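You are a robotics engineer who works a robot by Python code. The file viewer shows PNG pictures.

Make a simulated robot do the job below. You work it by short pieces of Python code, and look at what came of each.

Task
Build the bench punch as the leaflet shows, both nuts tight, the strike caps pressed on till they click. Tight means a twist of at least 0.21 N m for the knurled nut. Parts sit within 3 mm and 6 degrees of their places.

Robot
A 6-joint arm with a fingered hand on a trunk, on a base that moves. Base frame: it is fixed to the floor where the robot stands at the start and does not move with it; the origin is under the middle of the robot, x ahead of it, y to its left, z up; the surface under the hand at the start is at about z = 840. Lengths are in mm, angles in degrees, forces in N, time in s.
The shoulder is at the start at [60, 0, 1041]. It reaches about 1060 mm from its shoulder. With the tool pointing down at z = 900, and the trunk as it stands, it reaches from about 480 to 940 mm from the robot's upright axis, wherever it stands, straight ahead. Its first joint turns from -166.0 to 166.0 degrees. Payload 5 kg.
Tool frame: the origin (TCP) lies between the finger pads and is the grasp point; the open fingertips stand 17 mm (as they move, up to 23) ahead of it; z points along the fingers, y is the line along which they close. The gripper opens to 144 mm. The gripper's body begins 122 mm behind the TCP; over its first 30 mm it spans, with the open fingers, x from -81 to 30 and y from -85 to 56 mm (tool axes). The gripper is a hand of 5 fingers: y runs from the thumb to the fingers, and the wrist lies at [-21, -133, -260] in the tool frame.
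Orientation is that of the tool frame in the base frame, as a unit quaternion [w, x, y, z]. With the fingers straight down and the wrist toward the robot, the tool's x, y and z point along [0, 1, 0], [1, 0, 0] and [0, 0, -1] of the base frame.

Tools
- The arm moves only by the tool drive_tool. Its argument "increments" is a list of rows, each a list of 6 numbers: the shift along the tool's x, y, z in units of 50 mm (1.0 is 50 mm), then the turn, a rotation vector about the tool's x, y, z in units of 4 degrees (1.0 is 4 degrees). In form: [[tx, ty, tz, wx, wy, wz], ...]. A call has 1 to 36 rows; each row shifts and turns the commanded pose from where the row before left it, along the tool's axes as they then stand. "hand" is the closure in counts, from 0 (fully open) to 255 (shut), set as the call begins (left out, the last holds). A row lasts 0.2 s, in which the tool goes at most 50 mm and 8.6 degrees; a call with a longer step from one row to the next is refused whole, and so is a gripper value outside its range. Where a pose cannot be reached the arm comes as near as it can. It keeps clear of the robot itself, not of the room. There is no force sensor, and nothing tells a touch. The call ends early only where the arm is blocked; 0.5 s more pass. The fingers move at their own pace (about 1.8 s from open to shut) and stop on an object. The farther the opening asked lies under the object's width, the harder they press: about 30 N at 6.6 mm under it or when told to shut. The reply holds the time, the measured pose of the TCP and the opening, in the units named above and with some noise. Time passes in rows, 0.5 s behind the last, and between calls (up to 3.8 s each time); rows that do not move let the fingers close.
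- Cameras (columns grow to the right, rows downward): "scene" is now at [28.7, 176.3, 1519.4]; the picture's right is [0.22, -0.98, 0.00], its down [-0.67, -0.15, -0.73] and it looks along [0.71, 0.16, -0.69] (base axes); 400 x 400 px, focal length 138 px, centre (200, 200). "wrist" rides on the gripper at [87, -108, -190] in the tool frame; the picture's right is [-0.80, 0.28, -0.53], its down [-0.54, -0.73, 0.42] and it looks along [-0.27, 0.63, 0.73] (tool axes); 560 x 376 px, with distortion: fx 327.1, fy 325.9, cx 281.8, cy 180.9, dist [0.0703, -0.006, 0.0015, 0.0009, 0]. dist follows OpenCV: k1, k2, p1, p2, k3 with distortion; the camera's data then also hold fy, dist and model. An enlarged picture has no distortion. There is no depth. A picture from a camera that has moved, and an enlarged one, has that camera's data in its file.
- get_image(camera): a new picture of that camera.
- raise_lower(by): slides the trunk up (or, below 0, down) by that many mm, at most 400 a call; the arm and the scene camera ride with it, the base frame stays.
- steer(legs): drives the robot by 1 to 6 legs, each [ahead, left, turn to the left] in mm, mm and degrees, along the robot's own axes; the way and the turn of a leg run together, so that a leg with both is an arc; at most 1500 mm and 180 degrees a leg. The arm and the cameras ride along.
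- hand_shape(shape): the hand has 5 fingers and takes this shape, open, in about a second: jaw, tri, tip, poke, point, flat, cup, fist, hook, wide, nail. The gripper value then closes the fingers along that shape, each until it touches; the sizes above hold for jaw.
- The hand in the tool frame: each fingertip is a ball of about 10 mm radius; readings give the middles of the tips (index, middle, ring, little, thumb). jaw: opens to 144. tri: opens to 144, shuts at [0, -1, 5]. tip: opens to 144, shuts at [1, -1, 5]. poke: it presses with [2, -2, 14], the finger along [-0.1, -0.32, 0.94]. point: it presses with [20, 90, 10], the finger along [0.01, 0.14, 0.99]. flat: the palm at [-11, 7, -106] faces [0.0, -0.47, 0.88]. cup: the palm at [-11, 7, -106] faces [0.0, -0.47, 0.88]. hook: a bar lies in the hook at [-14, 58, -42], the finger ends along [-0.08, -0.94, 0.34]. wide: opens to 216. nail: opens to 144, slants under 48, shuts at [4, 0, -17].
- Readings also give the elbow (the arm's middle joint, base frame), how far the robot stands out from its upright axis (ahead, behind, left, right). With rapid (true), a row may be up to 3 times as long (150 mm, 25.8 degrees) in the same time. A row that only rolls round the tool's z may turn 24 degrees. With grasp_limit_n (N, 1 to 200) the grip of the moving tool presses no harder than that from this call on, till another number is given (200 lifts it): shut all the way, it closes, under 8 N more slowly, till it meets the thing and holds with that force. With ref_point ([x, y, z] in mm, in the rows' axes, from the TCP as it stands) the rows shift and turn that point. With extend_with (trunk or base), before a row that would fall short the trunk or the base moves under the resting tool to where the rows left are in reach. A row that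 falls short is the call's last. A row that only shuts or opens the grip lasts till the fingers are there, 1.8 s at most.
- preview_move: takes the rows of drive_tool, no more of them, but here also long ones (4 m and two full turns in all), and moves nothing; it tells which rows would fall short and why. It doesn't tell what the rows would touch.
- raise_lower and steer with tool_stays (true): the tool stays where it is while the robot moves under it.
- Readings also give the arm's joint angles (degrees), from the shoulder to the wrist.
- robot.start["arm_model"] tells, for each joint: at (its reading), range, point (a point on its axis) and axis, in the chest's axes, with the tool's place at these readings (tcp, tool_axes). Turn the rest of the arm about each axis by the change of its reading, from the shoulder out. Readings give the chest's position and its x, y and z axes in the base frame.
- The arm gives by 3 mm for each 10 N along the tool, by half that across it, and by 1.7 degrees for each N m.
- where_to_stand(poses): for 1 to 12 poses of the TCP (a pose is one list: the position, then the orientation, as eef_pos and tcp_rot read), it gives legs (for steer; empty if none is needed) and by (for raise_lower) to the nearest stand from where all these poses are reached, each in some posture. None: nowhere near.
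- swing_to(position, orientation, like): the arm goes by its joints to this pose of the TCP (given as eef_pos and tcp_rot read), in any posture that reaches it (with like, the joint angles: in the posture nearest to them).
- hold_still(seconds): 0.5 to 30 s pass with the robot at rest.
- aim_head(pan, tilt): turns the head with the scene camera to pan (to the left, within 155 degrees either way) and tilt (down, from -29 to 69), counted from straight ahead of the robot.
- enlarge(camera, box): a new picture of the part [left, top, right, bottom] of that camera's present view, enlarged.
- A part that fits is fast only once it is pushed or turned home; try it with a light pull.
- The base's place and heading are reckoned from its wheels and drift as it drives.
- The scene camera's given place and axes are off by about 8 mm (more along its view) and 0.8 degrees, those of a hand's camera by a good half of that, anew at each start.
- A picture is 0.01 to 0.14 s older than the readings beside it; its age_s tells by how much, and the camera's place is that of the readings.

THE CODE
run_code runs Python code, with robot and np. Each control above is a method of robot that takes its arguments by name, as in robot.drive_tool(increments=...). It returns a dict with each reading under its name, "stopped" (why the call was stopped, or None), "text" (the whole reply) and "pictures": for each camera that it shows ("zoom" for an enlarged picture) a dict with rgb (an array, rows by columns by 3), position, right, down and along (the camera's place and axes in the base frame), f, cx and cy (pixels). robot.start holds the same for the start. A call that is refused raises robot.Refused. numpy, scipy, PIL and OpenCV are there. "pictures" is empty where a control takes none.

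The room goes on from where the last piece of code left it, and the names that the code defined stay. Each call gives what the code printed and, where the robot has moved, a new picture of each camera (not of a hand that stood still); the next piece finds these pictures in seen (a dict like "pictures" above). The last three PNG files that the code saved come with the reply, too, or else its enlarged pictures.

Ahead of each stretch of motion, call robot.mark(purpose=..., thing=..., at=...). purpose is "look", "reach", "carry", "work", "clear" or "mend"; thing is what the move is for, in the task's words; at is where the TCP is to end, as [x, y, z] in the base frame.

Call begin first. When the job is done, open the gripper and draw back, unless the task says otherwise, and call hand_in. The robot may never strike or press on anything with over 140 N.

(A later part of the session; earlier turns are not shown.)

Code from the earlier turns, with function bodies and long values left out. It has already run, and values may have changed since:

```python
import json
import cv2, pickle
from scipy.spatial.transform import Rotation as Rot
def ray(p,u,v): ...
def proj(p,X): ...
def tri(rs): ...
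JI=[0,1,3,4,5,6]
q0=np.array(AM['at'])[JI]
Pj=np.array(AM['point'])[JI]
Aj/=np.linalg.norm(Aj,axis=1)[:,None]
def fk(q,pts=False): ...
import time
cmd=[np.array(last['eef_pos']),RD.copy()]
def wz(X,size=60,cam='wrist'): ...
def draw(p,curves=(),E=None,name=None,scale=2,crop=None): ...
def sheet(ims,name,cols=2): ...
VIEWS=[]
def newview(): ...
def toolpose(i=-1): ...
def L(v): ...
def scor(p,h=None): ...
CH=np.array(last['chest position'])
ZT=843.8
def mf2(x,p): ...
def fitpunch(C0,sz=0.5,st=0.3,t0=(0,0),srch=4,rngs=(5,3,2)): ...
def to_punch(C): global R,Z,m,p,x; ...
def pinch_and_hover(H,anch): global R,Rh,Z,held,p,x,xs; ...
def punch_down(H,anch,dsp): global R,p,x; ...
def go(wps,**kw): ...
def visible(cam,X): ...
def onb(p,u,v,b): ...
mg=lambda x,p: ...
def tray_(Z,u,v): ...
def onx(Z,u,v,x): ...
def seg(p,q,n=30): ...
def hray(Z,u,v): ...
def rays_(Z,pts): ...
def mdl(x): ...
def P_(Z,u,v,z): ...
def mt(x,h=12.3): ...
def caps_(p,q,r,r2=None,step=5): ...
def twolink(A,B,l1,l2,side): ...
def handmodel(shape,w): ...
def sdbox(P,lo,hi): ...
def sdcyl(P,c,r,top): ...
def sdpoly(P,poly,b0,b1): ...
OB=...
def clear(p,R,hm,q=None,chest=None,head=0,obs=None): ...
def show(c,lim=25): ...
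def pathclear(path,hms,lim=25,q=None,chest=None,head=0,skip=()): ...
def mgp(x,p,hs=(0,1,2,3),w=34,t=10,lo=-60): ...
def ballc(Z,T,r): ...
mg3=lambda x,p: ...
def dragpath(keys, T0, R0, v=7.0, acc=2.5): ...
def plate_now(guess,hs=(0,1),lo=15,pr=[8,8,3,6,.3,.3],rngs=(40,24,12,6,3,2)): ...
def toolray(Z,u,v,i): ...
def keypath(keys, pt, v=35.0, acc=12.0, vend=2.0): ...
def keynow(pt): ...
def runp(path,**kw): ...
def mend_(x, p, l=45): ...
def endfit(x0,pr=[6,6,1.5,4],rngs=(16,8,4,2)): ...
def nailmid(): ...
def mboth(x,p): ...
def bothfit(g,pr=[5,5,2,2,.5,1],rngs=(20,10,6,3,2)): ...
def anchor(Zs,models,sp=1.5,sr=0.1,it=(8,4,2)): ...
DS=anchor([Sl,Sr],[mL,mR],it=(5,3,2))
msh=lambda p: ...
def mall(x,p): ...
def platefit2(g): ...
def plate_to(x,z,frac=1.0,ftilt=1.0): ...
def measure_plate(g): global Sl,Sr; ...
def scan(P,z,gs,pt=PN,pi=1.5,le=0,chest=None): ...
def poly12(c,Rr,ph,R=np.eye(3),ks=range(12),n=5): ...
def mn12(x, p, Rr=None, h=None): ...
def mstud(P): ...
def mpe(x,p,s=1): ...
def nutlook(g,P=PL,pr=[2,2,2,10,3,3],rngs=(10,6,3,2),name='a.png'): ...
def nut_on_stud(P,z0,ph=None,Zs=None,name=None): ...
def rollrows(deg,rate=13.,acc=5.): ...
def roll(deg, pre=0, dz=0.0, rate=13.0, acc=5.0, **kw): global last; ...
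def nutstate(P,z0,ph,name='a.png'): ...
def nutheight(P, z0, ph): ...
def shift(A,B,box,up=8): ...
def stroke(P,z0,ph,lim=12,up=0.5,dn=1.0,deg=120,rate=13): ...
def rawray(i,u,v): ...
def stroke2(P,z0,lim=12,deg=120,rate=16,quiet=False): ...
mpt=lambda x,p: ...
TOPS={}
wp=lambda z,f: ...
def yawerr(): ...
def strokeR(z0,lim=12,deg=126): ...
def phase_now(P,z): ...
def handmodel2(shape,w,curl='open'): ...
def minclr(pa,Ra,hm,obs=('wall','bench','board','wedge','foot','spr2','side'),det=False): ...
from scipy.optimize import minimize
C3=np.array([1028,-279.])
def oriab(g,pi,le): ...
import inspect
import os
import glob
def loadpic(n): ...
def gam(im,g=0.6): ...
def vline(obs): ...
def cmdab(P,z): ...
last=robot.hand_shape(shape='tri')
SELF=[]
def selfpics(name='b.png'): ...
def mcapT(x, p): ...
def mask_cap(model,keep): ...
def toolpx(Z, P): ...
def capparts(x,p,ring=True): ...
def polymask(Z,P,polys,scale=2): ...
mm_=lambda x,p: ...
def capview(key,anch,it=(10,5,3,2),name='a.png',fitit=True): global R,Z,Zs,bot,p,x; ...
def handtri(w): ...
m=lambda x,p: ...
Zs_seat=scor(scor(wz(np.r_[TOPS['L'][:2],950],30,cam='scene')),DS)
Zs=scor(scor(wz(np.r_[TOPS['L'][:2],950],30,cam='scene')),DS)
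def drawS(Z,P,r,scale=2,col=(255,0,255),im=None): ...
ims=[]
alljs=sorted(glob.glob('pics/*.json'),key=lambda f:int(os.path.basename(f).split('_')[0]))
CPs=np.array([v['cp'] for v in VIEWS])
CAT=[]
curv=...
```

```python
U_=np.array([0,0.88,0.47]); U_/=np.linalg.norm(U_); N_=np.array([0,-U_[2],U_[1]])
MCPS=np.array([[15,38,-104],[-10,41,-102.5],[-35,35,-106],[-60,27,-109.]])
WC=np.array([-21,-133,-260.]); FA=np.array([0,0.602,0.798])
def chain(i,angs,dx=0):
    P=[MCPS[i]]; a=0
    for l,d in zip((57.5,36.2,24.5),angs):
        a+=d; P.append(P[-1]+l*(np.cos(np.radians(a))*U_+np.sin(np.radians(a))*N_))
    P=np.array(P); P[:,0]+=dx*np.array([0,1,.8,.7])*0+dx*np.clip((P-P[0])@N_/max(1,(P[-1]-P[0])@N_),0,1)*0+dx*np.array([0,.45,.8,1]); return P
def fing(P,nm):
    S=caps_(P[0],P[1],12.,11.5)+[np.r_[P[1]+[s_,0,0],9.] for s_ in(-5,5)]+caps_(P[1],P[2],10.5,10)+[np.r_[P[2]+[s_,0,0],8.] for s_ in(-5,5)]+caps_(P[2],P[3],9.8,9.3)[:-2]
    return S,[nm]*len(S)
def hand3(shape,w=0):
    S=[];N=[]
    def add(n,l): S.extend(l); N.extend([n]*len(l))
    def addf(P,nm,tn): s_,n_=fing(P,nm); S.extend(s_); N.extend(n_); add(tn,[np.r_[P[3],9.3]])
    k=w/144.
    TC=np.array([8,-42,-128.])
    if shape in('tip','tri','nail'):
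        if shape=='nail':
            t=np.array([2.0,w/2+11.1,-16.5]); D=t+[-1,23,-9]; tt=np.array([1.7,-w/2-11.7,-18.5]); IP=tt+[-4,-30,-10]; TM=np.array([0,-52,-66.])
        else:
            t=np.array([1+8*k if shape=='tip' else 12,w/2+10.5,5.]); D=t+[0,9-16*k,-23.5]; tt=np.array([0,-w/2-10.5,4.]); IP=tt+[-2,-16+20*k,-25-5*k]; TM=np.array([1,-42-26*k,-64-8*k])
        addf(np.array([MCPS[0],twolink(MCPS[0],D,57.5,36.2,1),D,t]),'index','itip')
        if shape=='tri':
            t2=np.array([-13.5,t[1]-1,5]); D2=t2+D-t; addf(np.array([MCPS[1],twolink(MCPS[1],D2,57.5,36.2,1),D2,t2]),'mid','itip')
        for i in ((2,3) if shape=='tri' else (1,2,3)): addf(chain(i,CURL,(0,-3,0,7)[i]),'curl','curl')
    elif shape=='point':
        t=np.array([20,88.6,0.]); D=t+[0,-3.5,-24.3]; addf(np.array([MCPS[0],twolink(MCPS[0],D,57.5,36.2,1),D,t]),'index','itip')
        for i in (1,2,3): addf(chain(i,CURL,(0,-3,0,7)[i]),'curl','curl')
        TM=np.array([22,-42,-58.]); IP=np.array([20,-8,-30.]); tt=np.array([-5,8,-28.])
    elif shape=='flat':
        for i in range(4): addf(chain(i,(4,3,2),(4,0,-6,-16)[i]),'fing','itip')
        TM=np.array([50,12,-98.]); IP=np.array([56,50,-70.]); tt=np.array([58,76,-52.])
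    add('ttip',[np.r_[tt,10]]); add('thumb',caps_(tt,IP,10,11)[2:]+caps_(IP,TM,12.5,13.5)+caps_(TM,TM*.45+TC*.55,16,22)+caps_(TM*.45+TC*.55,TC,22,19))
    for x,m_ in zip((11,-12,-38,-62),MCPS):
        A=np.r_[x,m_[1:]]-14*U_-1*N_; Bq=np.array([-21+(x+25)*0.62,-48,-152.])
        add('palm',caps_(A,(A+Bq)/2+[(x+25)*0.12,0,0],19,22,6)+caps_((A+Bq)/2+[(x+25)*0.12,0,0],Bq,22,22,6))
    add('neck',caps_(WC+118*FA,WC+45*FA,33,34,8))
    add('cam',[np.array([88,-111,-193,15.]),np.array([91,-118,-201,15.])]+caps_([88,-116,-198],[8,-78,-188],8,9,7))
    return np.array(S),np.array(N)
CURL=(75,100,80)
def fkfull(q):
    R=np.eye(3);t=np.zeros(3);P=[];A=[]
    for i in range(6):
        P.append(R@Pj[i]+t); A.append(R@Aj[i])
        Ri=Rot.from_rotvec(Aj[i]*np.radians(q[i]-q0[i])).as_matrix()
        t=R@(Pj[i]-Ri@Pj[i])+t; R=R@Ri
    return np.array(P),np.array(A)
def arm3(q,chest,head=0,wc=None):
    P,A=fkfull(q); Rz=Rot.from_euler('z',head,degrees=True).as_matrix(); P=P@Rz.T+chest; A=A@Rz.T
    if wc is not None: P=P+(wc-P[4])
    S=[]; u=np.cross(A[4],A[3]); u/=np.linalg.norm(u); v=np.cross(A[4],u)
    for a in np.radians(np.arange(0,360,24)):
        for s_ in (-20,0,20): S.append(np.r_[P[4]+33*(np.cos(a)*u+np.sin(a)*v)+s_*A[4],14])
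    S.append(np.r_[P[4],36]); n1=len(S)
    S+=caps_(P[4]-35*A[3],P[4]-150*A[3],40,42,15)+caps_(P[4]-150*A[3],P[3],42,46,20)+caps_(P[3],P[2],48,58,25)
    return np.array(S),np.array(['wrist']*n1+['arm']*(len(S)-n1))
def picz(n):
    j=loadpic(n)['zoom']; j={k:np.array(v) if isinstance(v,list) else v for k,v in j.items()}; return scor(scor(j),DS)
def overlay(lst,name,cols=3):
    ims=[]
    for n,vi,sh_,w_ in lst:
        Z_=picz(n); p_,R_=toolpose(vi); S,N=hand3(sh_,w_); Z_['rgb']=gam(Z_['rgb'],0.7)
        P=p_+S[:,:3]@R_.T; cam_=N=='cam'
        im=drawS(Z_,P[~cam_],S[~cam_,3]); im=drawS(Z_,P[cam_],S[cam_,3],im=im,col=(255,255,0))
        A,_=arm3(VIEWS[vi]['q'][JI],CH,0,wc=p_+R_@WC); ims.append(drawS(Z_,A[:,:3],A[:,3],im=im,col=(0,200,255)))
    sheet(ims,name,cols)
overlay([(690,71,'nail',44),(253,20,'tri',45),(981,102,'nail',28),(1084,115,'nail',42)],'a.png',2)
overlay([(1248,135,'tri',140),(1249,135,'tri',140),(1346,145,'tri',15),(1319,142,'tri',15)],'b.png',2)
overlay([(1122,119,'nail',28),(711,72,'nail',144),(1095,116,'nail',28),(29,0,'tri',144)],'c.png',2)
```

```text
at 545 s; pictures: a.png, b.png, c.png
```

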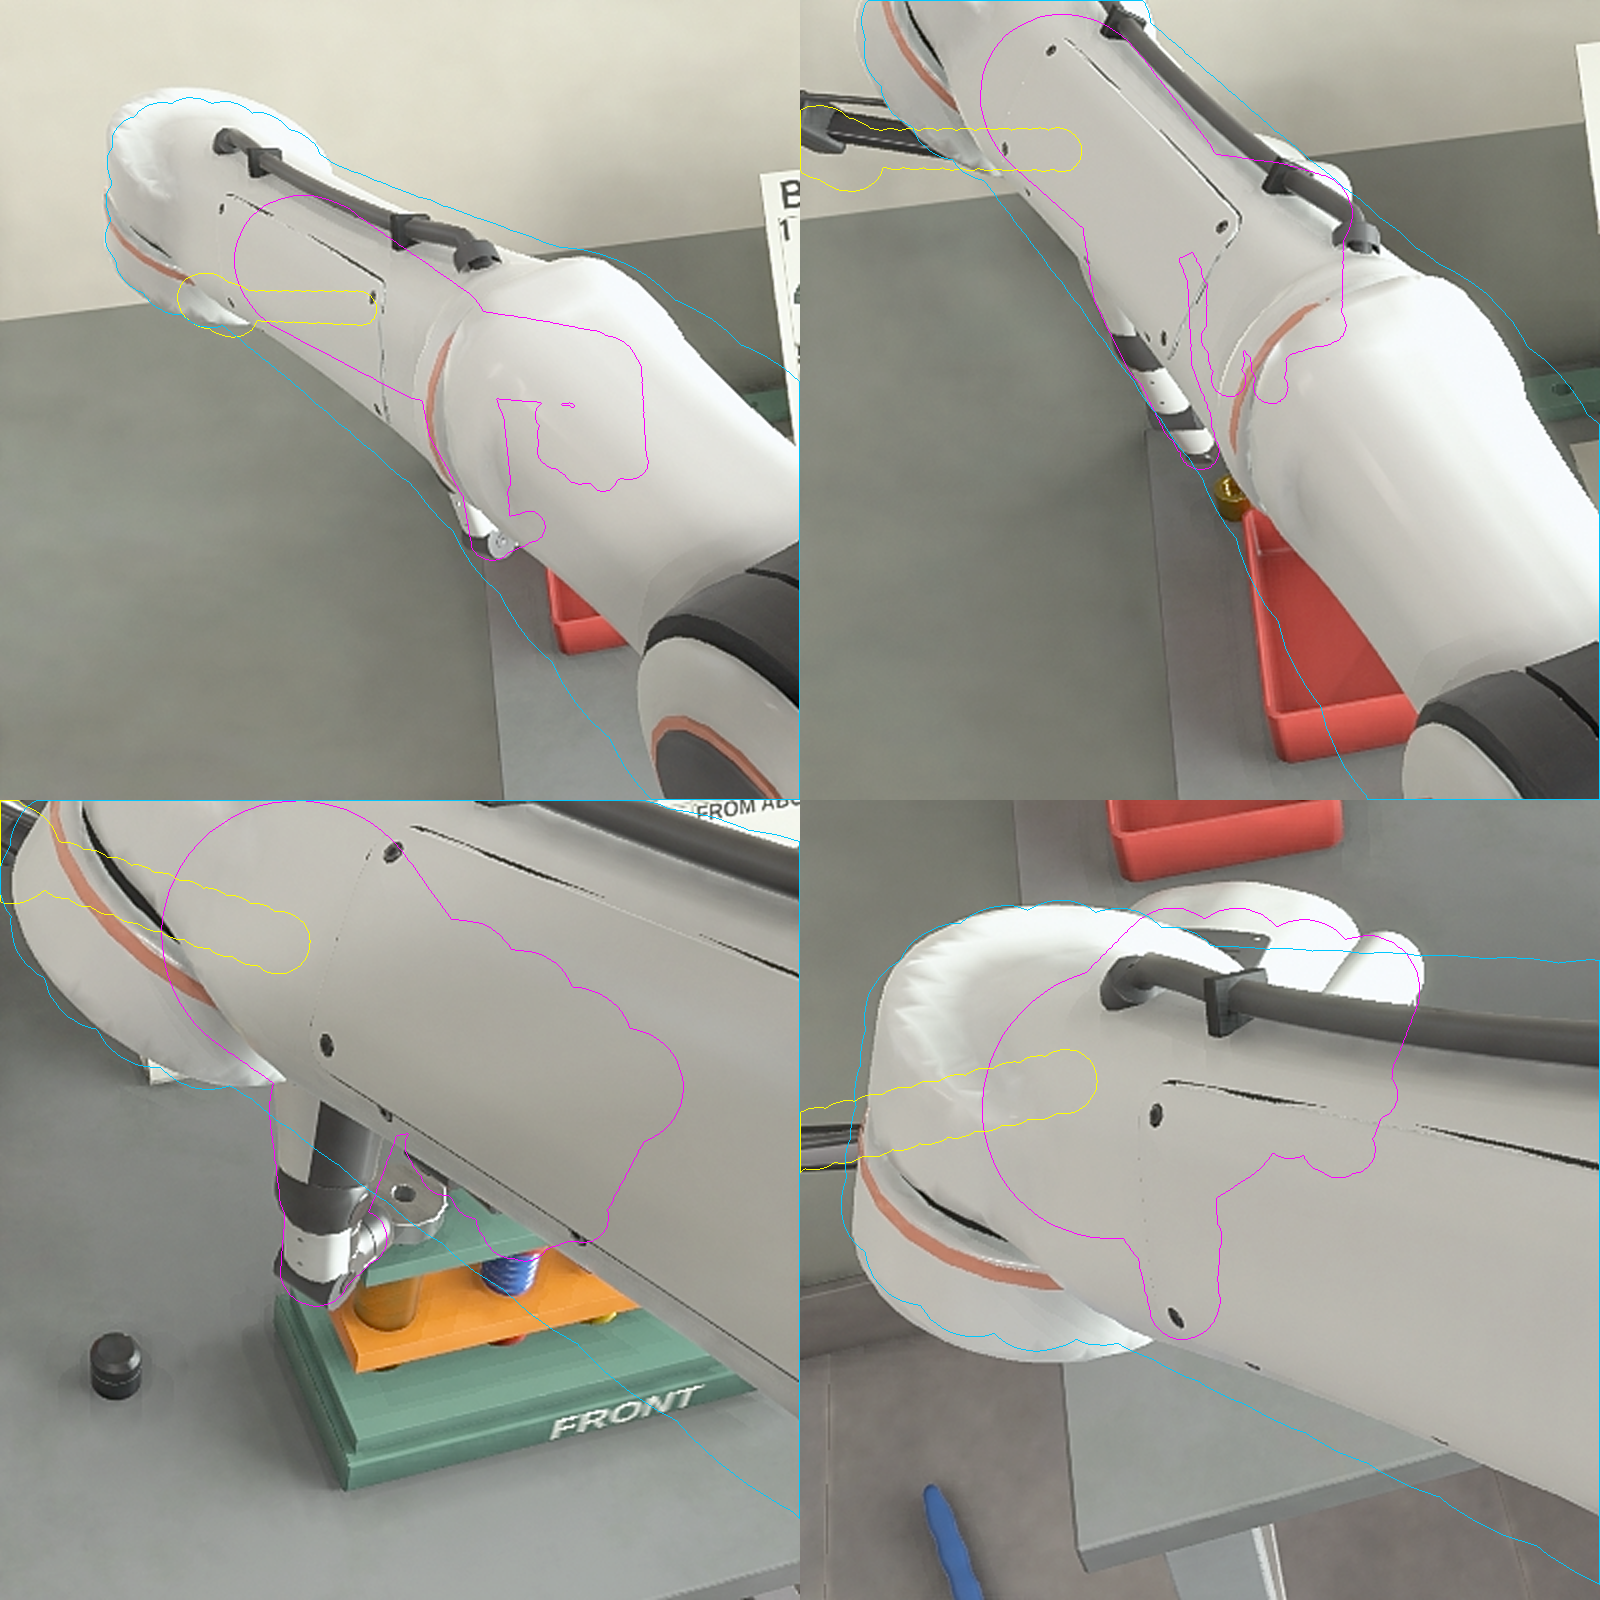

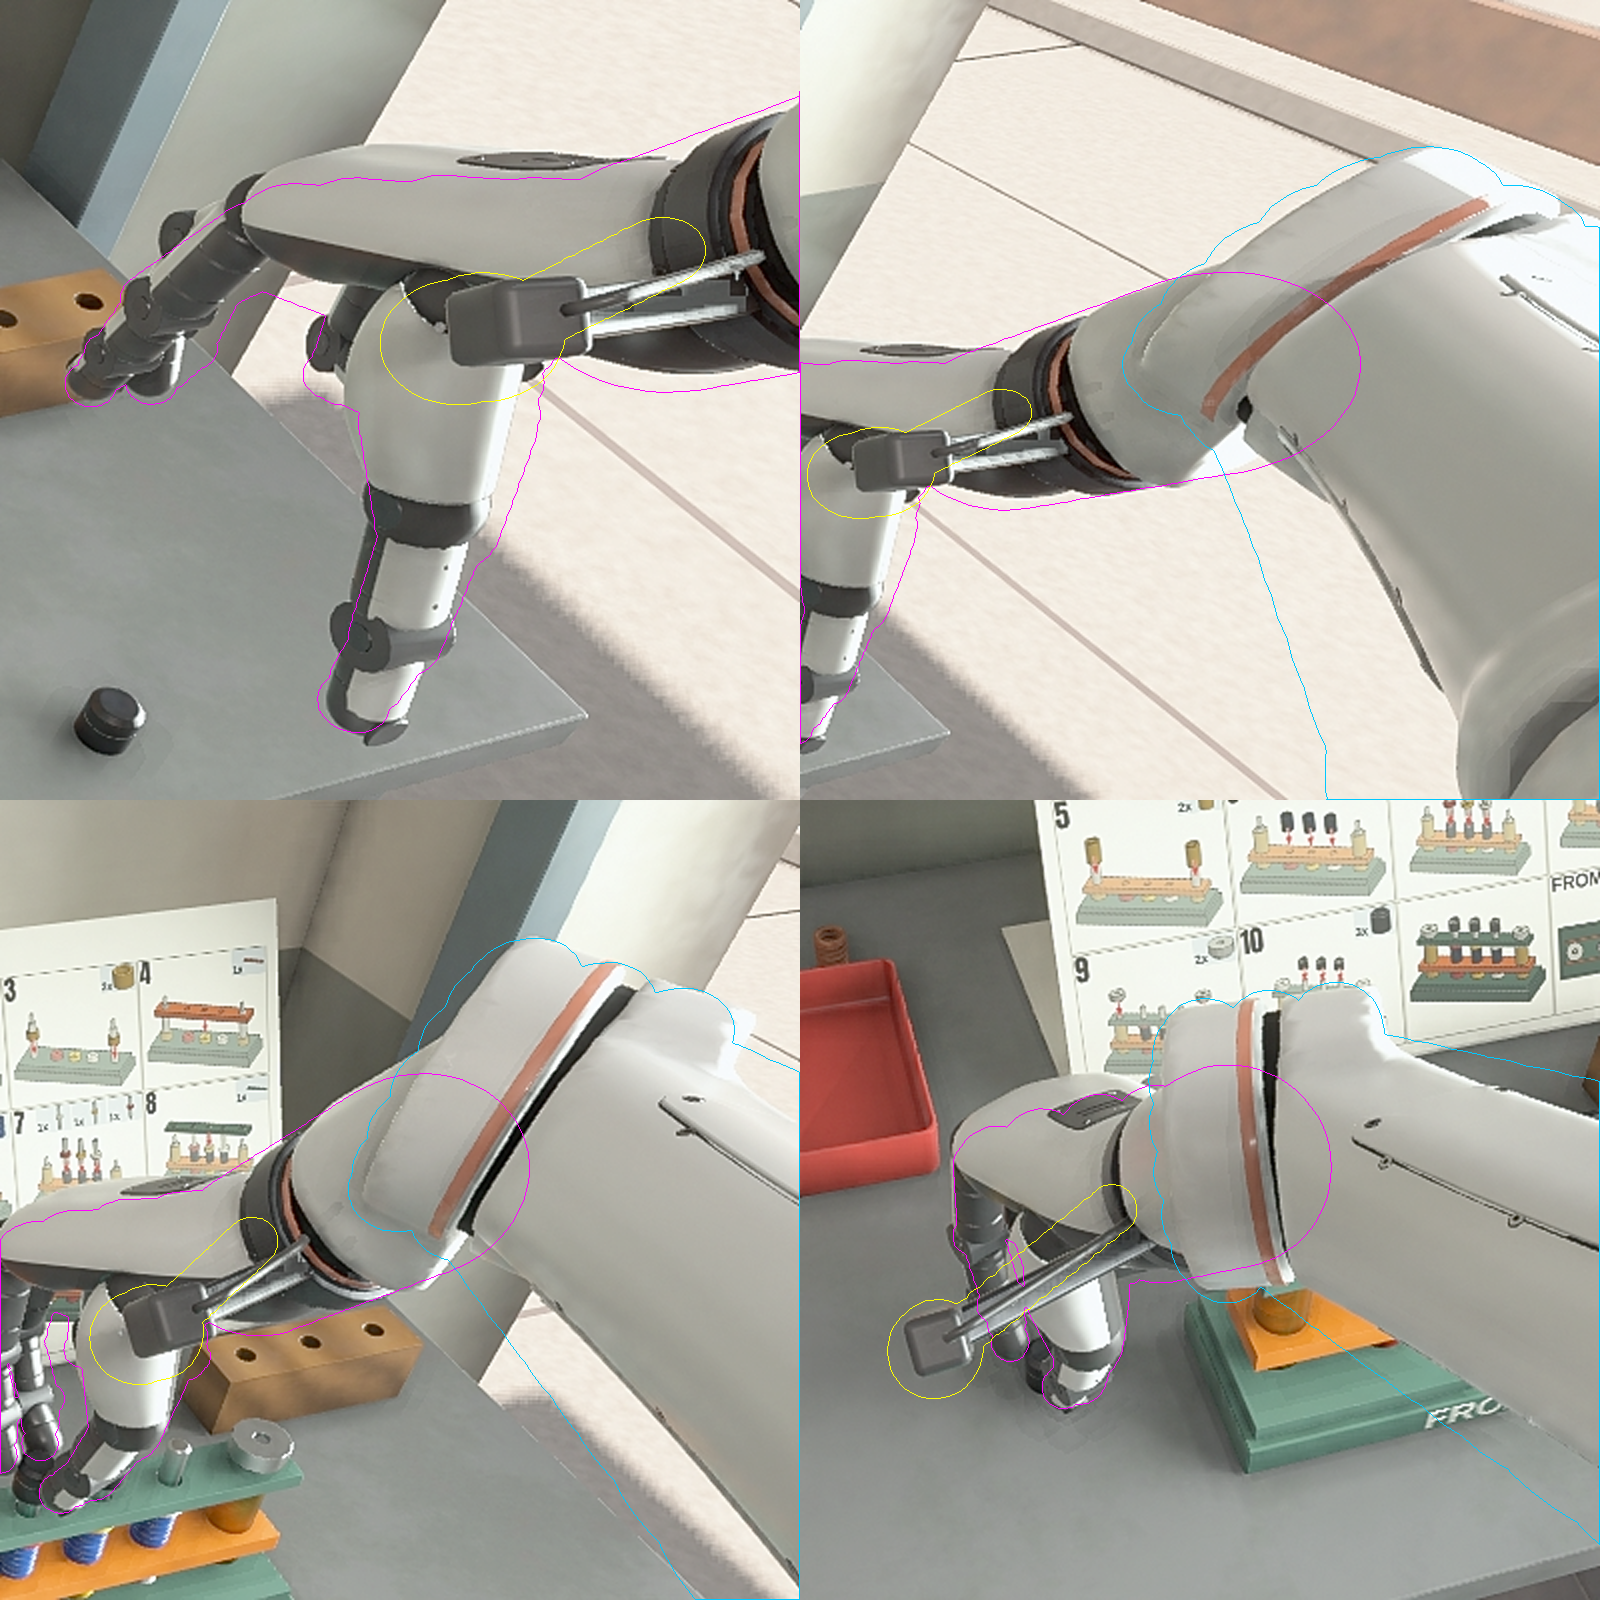

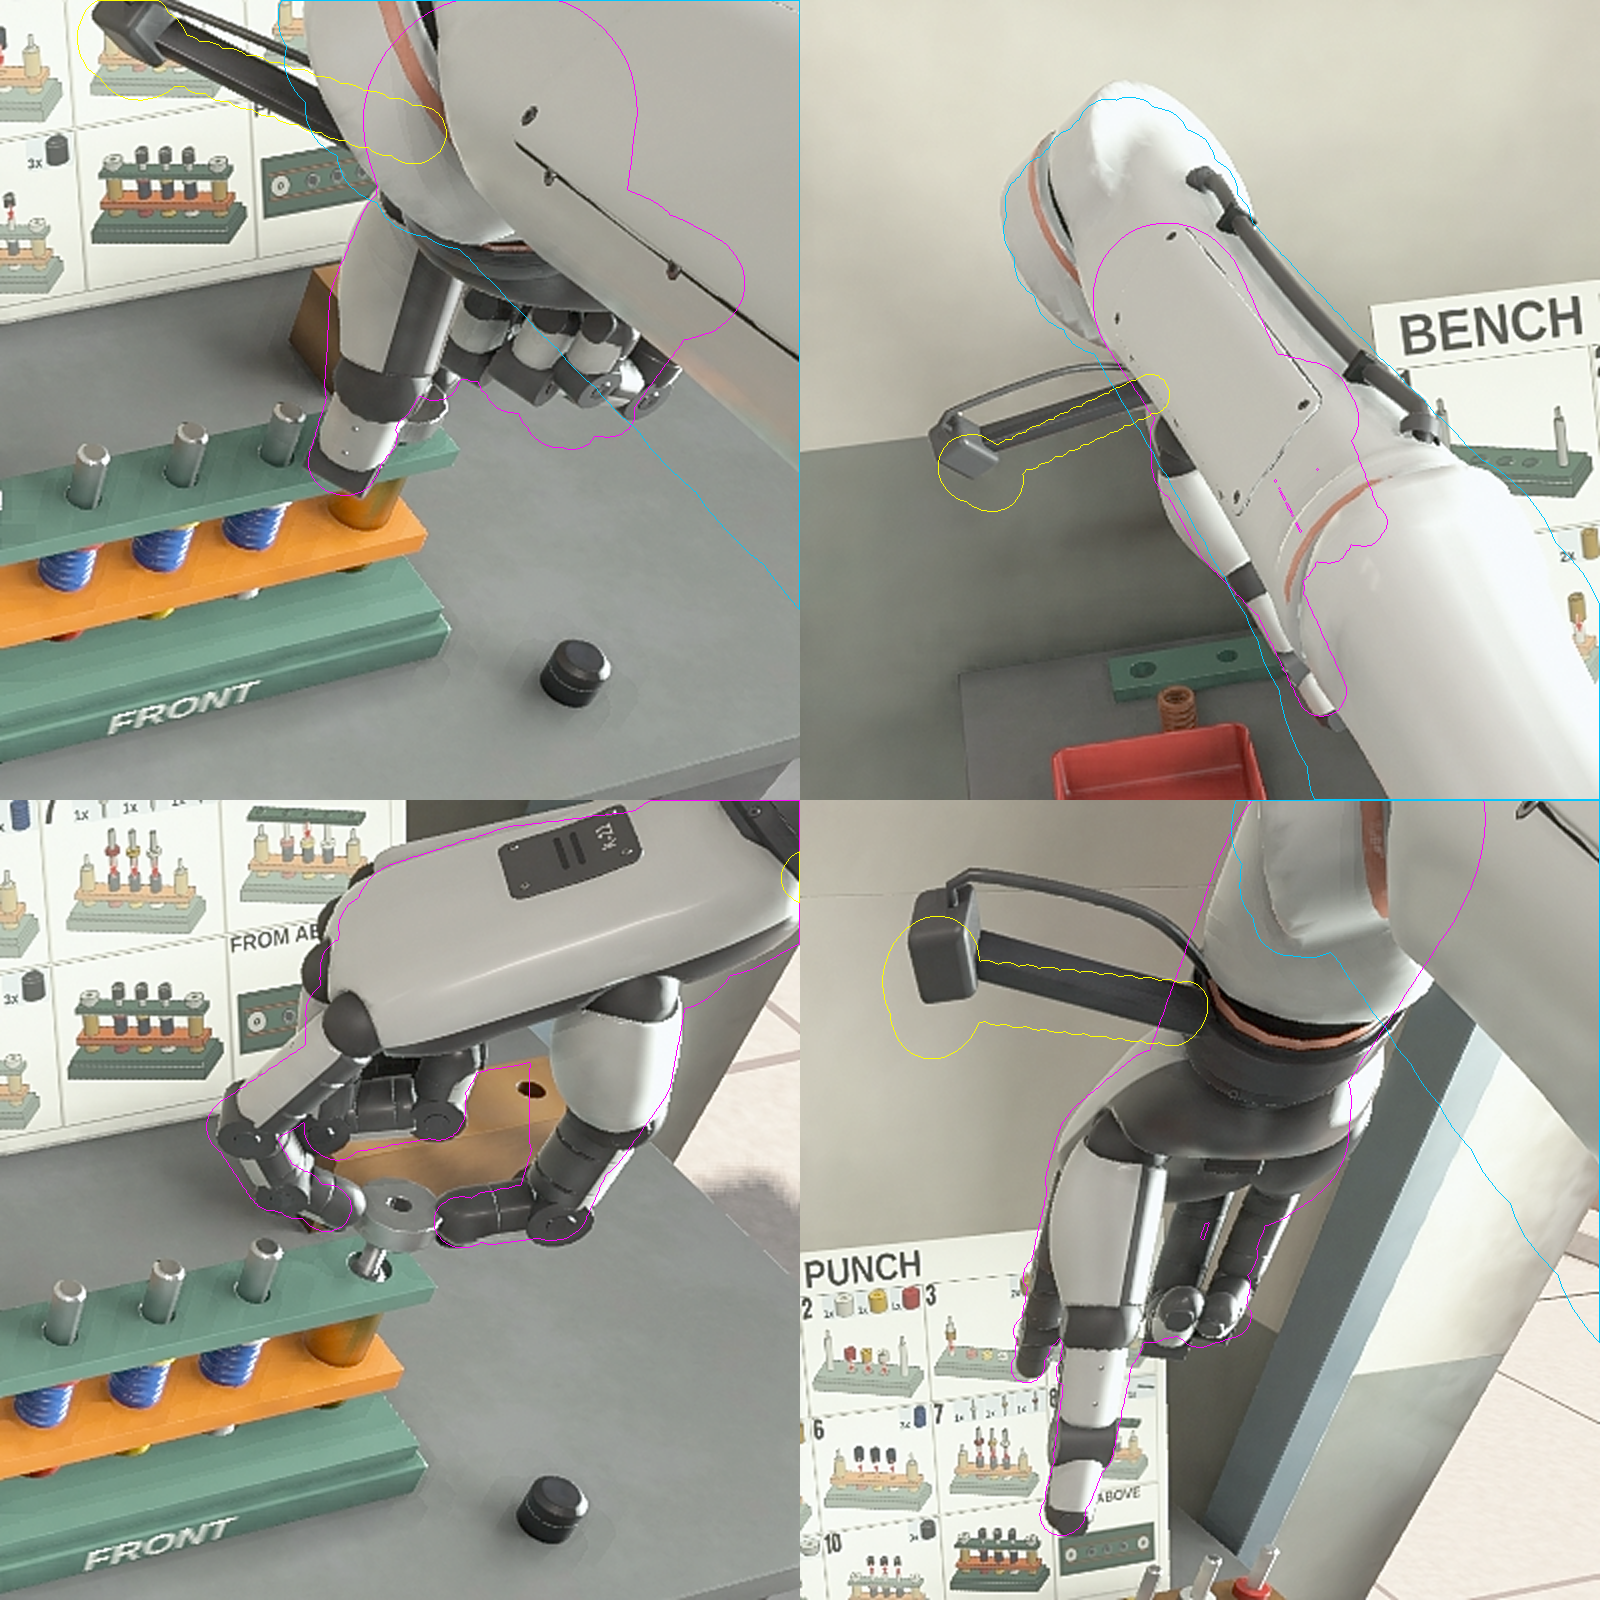

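```python
def tray(n,vi,u,v):
    Z_=picz(n); p_,R_=toolpose(vi); o,d=ray(Z_,u/2,v/2); return R_.T@(o-p_),R_.T@d
def tx(n,vi,u,v,x,k=0):
    o,d=tray(n,vi,u,v); return (o+d*(x-o[k])/d[k]).round(1)
print('little PIP disc',[tx(1122,119,648,398,x_) for x_ in(-76,-81)])
print('little DIP disc',[tx(1122,119,598,388,x_) for x_ in(-68,-73)])
print('mid PIP disc',[tx(1095,116,328,332,x_) for x_ in(0,3)],'DIP',[tx(1095,116,437,322,x_) for x_ in(0,3)])
print('idx MCP',tx(1095,116,350,222,20),'PIP',tx(1095,116,242,338,22),'DIP',tx(1095,116,277,397,17))
print('thumb IP',tx(1095,116,558,425,12),'MCP',tx(1095,116,600,335,12))
print('cam',tri([tray(1248,135,520,322),tray(1319,142,938-800,1340-800),tray(29,0,943-800,945-800),tray(711,72,962-800,445)]))
print('cam arm root',tri([tray(1248,135,745,285),tray(1319,142,1135-800,1235-800),tray(29,0,1195-800,1008-800)]))
print('back',[tx(1248,135,u_,v_,-12) for u_,v_ in((270,165),(330,146),(420,146),(560,152),(660,158))])
Z_=picz(1234); p_,R_=toolpose(134)
Z1_=picz(1122)
sheet([cv2.resize(gam(Z1_['rgb'][120:260,190:380]),None,fx=5,fy=5,interpolation=cv2.INTER_CUBIC),cv2.resize(gam(picz(29)['rgb'][150:330,100:300]),None,fx=4,fy=4,interpolation=cv2.INTER_CUBIC)],'a.png')
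```

```text
little PIP disc [array([-76. , -18.9, -94.2]), array([ -81. ,  -53.7, -122. ])]
little DIP disc [array([ -68. ,  -59.3, -120.5]), array([ -73. ,  -88.1, -143.9])]
mid PIP disc [array([  0. ,  33.7, -53.5]), array([  3. ,  34.5, -56. ])] DIP [array([  0. ,  -2.6, -65.1]), array([  3. ,  -1.6, -67.5])]
idx MCP [  20.    44.9 -120. ] PIP [ 22.   68.6 -63.3] DIP [ 17.   48.3 -32.1]
thumb IP [ 12.  -54.3 -32.9] MCP [ 12.  -53.  -78.1]
cam (array([  89.49, -121.94, -210.69]), [np.float64(1.341937010861746), np.float64(1.3084337504142358), np.float64(1.670940360187085), np.float64(2.4848924505438843)])
cam arm root (array([   6.94,  -97.99, -193.49]), [np.float64(1.859287711685973), np.float64(2.063937897843155), np.float64(1.1300498881857943)])
back [array([ -12. ,   74.9, -106.3]), array([ -12. ,   54.8, -128.4]), array([ -12. ,   22.6, -150.6]), array([ -12. ,  -20.7, -178.3]), array([ -12. ,  -47.2, -194.7])]
at 545 s; pictures: a.png
```

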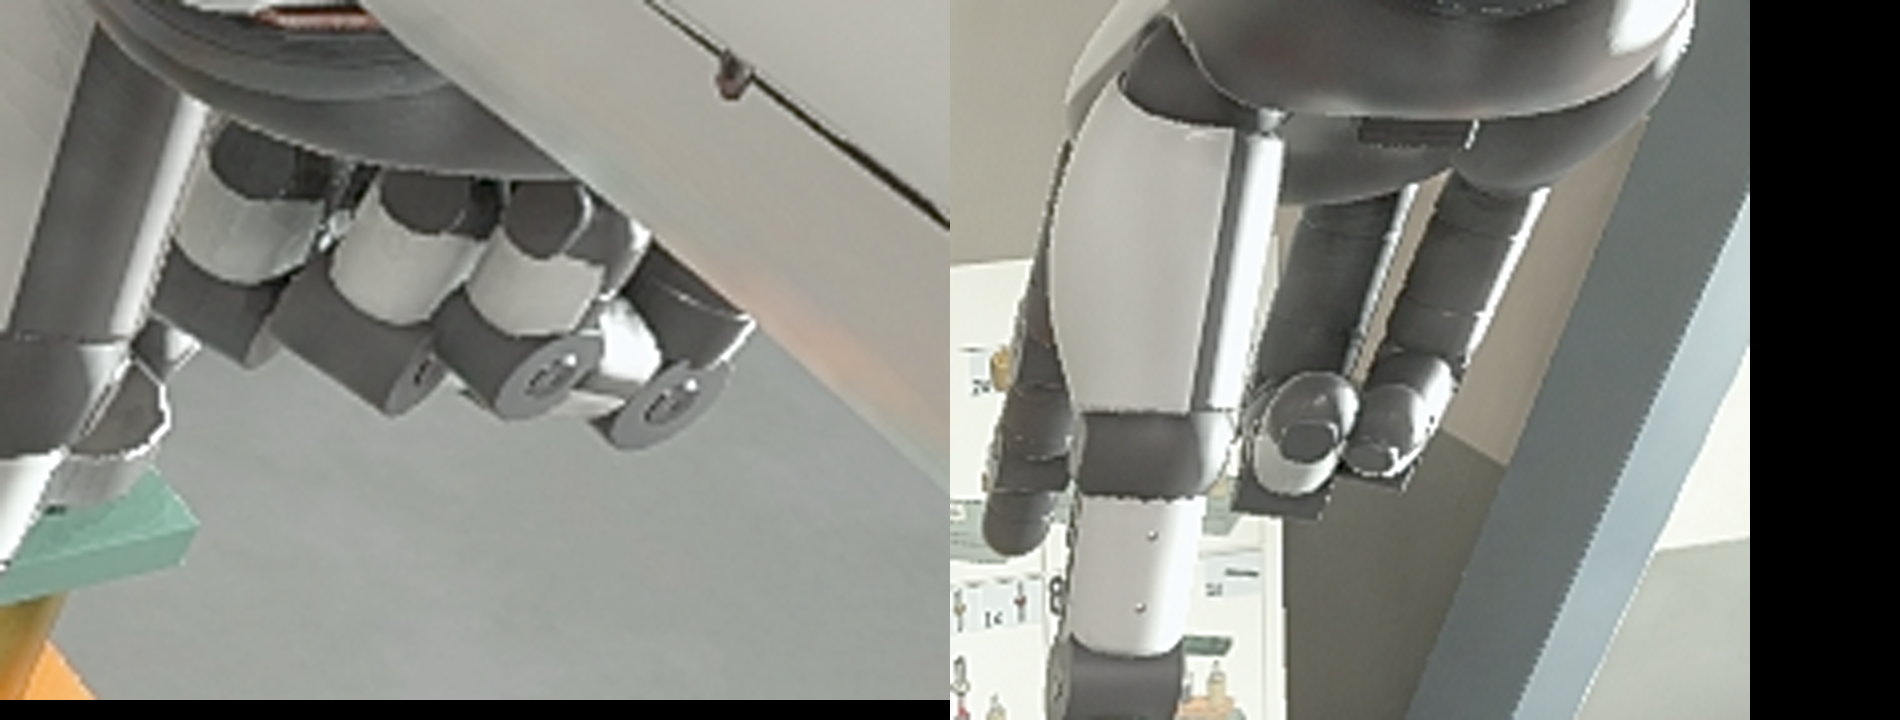

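```python
MCPS=np.array([[15,41,-110],[-10,44,-108.5],[-35,38,-112],[-60,30,-115.]])
CURLS={1:[(-11,40,-46),(-12,3,-52),(-13,-7,-74)],2:[(-35,35,-51),(-35,-1,-58),(-35,-10,-80)],3:[(-57,29,-58),(-51,-5,-67),(-51,-11,-89)]}
def hand3(shape,w=0,step=1):
    S=[];N=[]
    def add(n,l): S.extend(l); N.extend([n]*len(l))
    def addf(P,nm,tn): s_,n_=fing(np.array(P,float),nm); S.extend(s_); N.extend(n_); add(tn,[np.r_[P[3],9.3]])
    k=w/144.; TC=np.array([6,-38,-130.]); L1=61
    if shape in('tip','tri','nail'):
        if shape=='nail':
            t=np.array([2.0,w/2+11.1,-16.5]); D=t+[1,21,-9]; tt=np.array([1.7,-w/2-11.7,-18.5]); IP=tt+[-3,-31,-6]; TM=np.array([0,-53,-68.])
        else:
            t=np.array([1+8*k if shape=='tip' else 12,w/2+10.5,5.]); D=t+[0,9-16*k,-23.5]; tt=np.array([0,-w/2-10.5,4.]); IP=tt+[-2,-16+22*k,-25-5*k]; TM=np.array([1,-44-18*k,-64-8*k])
        addf([MCPS[0],twolink(MCPS[0],D,L1,36.2,1),D,t],'index','itip')
        if shape=='tri':
            t2=np.array([-13.5,t[1]-1,5]); D2=t2+D-t; addf([MCPS[1],twolink(MCPS[1],D2,L1,36.2,1),D2,t2],'mid','itip')
        for i in ((2,3) if shape=='tri' else (1,2,3)): addf([MCPS[i]]+CURLS[i],'curl','curl')
    elif shape=='point':
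        t=np.array([20,88.6,0.]); D=t+[0,-3.5,-24.3]; addf([MCPS[0],twolink(MCPS[0],D,L1,36.2,1),D,t],'index','itip')
        for i in (1,2,3): addf([MCPS[i]]+CURLS[i],'curl','curl')
        TM=np.array([22,-42,-58.]); IP=np.array([20,-8,-30.]); tt=np.array([-5,8,-28.])
    elif shape=='flat':
        for i in range(4): addf(chain(i,(4,3,2),(4,0,-6,-16)[i]),'fing','itip')
        TM=np.array([50,12,-98.]); IP=np.array([56,50,-70.]); tt=np.array([58,76,-52.])
    add('ttip',[np.r_[tt,10]]); add('thumb',caps_(tt,IP,10,11.5)[2:]+caps_(IP,TM,12.5,13.5)+caps_(TM,TM*.45+TC*.55,16,22)+caps_(TM*.45+TC*.55,TC,22,19))
    for x,m_ in zip((11,-12,-38,-62),MCPS):
        A=np.r_[x,m_[1:]]-12*U_-(3 if -50<x<0 else 0)*N_; Bq=np.array([-21+(x+25)*0.62,-44,-159.]); Mq=(A+Bq)/2+[(x+25)*0.05,0,0]
        add('palm',caps_(A,Mq,19,21+3*(-50<x<0),6)+caps_(Mq,Bq,21+3*(-50<x<0),20,6))
    add('neck',caps_(WC+112*FA,WC+45*FA,32,34,8))
    add('cam',[np.array([88,-117,-203,14.]),np.array([92,-126,-215,14.])]+caps_([88,-122,-211],[7,-98,-193],7,9,7))
    return np.array(S),np.array(N)
L1a=np.linalg.norm(Pj[2]-Pj[1]); L2a=np.linalg.norm(Pj[4]-Pj[2]); print(L1a,L2a,Pj[1])
_ring=np.radians(np.arange(0,360,30))
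def armfast(wc,fa,sh):
    # all in the table frame; sh: shoulder
    d=wc-sh; D=np.linalg.norm(d); over=max(0,D-(L1a+L2a-12)); Dc=min(D,L1a+L2a-12); u=d/D
    v=np.array([0,0,1.])-u*u[2]; v/=np.linalg.norm(v); s=(Dc*Dc+L1a**2-L2a**2)/(2*Dc); E=sh+u*(s+over)+v*np.sqrt(max(L1a**2-s*s,0))
    e=(wc-E)/np.linalg.norm(wc-E); up=np.array([0,0,1.])-e*e[2]; up/=np.linalg.norm(up); f=e*np.cos(0.095)-up*np.sin(0.095)
    a5=np.cross(f,fa); a5/=max(1e-6,np.linalg.norm(a5)); w_=np.cross(a5,f)
    ring=wc+33*(np.cos(_ring)[:,None]*f+np.sin(_ring)[:,None]*w_)
    t=np.array([35,55,75,100,130,160,200,240,280.])
    P=np.r_[ring+21*a5,ring-21*a5,wc-t[:,None]*f]; r=np.r_[np.full(24,15.),[41,40,39,39,39,40,42,44,46]]
    return P,r,over,np.degrees(np.arccos(np.clip(f@fa,-1,1)))
OBS3=('wall','bench','board','wedge','foot','spr2','side')
def fullclr(pa,Ra,hm,sh,obs=OBS3,det=False,tipwall=4,tipbench=8):
    S,N=hm; P=pa+S[:,:3]@Ra.T; A,ra,over,j5=armfast(pa+Ra@WC,Ra@FA,sh); P=np.r_[P,A]; r=np.r_[S[:,3],ra]
    tips=np.r_[(N=='itip')|(N=='ttip'),np.zeros(len(ra),bool)]; best=1e9; out={}
    for k in obs:
        d=OB[k](P)-r
        if k in('bench','foot'): d=d+tipbench*tips
        if k=='wall': d=d+tipwall*tips
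        i=d.argmin(); best=min(best,d[i])
        if det: out[k]=(round(float(d[i]),1),str(N[i]) if i<len(N) else ('wrist' if i<len(N)+24 else 'arm'))
    if det: out['over']=round(over); out['j5']=round(j5); return out
    return best-over*0.5
def shoulder(b): 
    # nearest stand for this b: clear of the legs and with the platform clear of the bench
    a=205.
    for lb in (170,-481):
        db=abs(b-lb) if -481<b<170 else max(0,abs(b-lb)-40)
        if db<340: a=min(a,505-np.sqrt(340**2-db**2))
    return np.array([a+58,b,1180.])
def pinchsearch(C,shape,w,maxtilt=25,n=14,seed=0,x0s=None,show_=3):
    hm=hand3(shape,w); pt=np.array([2.,0,-17.5]) if shape=='nail' else np.array([0.5,0,4.5]); rg=np.random.default_rng(seed); res=[]
    def sc(x):
        Ra=oriab(*x[:3]); tilt=abs(np.degrees(np.arcsin(Ra[2,1]))); zc=np.clip(x[3],10,18)
        return -fullclr(np.r_[C,ZT+zc]-Ra@pt,Ra,hm,shoulder(np.clip(x[4],-520,200)))+max(0,tilt-maxtilt)*3+abs(zc-x[3])
    X=np.c_[rg.uniform(-180,180,1500),rg.uniform(-35,35,1500),rg.uniform(-60,60,1500),np.full(1500,16),rg.choice([-155,-330],1500)]
    s=np.array([sc(x) for x in X]); st=list(X[np.argsort(s)[:n]])+(x0s or [])
    for x in st:
        r=minimize(sc,x,method='Nelder-Mead',options=dict(maxfev=350,initial_simplex=x+np.r_[np.zeros((1,5)),np.diag([8,6,6,2,60])])); res.append((r.fun,r.x))
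    res.sort(key=lambda t:t[0]); seen_=[]
    for f_,x in res:
        if any(abs((x[0]-y+180)%360-180)<25 for y in seen_): continue
        seen_.append(x[0]); Ra=oriab(*x[:3]); pa=np.r_[C,ZT+np.clip(x[3],10,18)]-Ra@pt
        print(shape,C,round(-f_,1),x.round(1),'wrist',(pa+Ra@WC).round(),{k:v for k,v in fullclr(pa,Ra,hm,shoulder(np.clip(x[4],-520,200)),det=True).items() if not isinstance(v,tuple) or v[0]<-f_+6})
        if len(seen_)>=show_: break
    return res
t0=time.time()
r1=pinchsearch(C3,'tip',30,x0s=[np.array([91,17,29,16,-330.])]); print(time.time()-t0)
```

```text
355.8425775536143 412.15366066553383 [59.6 -0.6  0.3]
tip [1028. -279.] 7.2 [  99.2   16.6   29.3   18.  -334.3] wrist [ 975. -493. 1060.] {'wall': (7.2, 'curl'), 'bench': (9.7, 'thumb'), 'board': (7.2, 'arm'), 'wedge': (7.2, 'palm'), 'over': 0, 'j5': 78}
tip [1028. -279.] -7.8 [  73.9   22.3   22.4   16.2 -170.8] wrist [ 914. -479. 1048.] {'wall': (-4.6, 'curl'), 'board': (-7.8, 'cam'), 'over': 0, 'j5': 73}
tip [1028. -279.] -7.9 [ 21.2  29.1 -43.7  13.  -71.9] wrist [ 847. -489.  962.] {'wall': (-6.9, 'index'), 'bench': (-2.1, 'thumb'), 'board': (-7.9, 'cam'), 'wedge': (-7.8, 'thumb'), 'side': (-3.3, 'wrist'), 'over': 0, 'j5': 67}
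19.380802154541016
at 545 s; pictures: none, as the robot has not moved
```

```python
for C in ((1028,-320),(1000,-320),(1028,-380),(1000,-380),(1000,-440)):
    pinchsearch(np.array(C,float),'tip',34,n=6,x0s=[np.array([99,17,29,16,-330.]),np.array([99,-10,20,16,-300.])],show_=1)
```

```text
tip [1028. -320.] 7.3 [ 104.3    6.    27.4   18.  -297.9] wrist [ 975. -498. 1093.] {'wall': (7.3, 'curl'), 'board': (11.3, 'arm'), 'wedge': (7.3, 'palm'), 'over': 0, 'j5': 77}
tip [1000. -320.] 12.0 [  98.6    9.6   13.1   18.  -321. ] wrist [ 993. -498. 1099.] {'wall': (12.0, 'curl'), 'bench': (12.1, 'ttip'), 'board': (12.0, 'arm'), 'wedge': (12.0, 'palm'), 'over': 0, 'j5': 83}
tip [1028. -380.] 7.0 [ 112.6   -7.4   23.    17.4 -328.3] wrist [ 983. -505. 1127.] {'wall': (7.0, 'curl'), 'bench': (11.4, 'itip'), 'wedge': (7.0, 'index'), 'side': (7.1, 'cam'), 'over': 0, 'j5': 74}
tip [1000. -380.] 11.3 [ 100.4   -4.1   10.8   18.  -298.9] wrist [ 991. -497. 1134.] {'wall': (11.3, 'curl'), 'bench': (13.8, 'itip'), 'wedge': (11.3, 'palm'), 'foot': (17.2, 'index'), 'side': (13.0, 'cam'), 'over': 0, 'j5': 80}
tip [1000. -440.] 12.7 [-32.3   1.3 -26.9  18.   -2.2] wrist [ 809. -482. 1085.] {'bench': (15.7, 'ttip'), 'board': (13.4, 'cam'), 'foot': (12.7, 'ttip'), 'side': (12.7, 'palm'), 'over': 0, 'j5': 34}
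at 545 s; pictures: none, as the robot has not moved
```

```python
pinchsearch(C3,'tri',30,n=5,x0s=[np.array([99,17,29,16,-330.])],show_=1)
pinchsearch(C3,'nail',30,n=5,x0s=[np.array([99,17,29,16,-330.])],show_=1)
pinchsearch(C3,'tip',38,n=3,x0s=[np.array([99,17,29,16,-330.])],show_=1)
zs=[]
for n in range(672,704):
    d=loadpic(n)
    if 'zoom' in d and d['zoom']['position'][2]<1300: zs.append((n,d['zoom']))
print([n for n,_ in zs])
sheet([gam(z_['rgb']) for n,z_ in zs[:12]],'a.png',3)
```

```text
tri [1028. -279.] 7.2 [  98.8   17.5   29.4   18.  -313.5] wrist [ 975. -496. 1057.] {'wall': (7.2, 'curl'), 'bench': (9.2, 'thumb'), 'board': (7.2, 'arm'), 'wedge': (7.2, 'palm'), 'over': 0, 'j5': 79}
nail [1028. -279.] 3.1 [ 101.1   12.    34.2   18.  -548.9] wrist [ 966. -475. 1048.] {'wall': (3.5, 'curl'), 'bench': (3.1, 'thumb'), 'board': (3.1, 'arm'), 'wedge': (3.1, 'palm'), 'over': 0, 'j5': 62}
tip [1028. -279.] 7.2 [  99.    17.    29.3   18.  -324.5] wrist [ 975. -494. 1059.] {'wall': (7.2, 'curl'), 'bench': (8.7, 'thumb'), 'board': (7.2, 'arm'), 'wedge': (7.2, 'palm'), 'over': 0, 'j5': 78}
[673, 674, 676, 677, 678, 679, 680, 682, 686, 687, 688, 689, 691, 693, 695, 696, 697, 698, 699, 700]
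at 545 s; pictures: a.png
```

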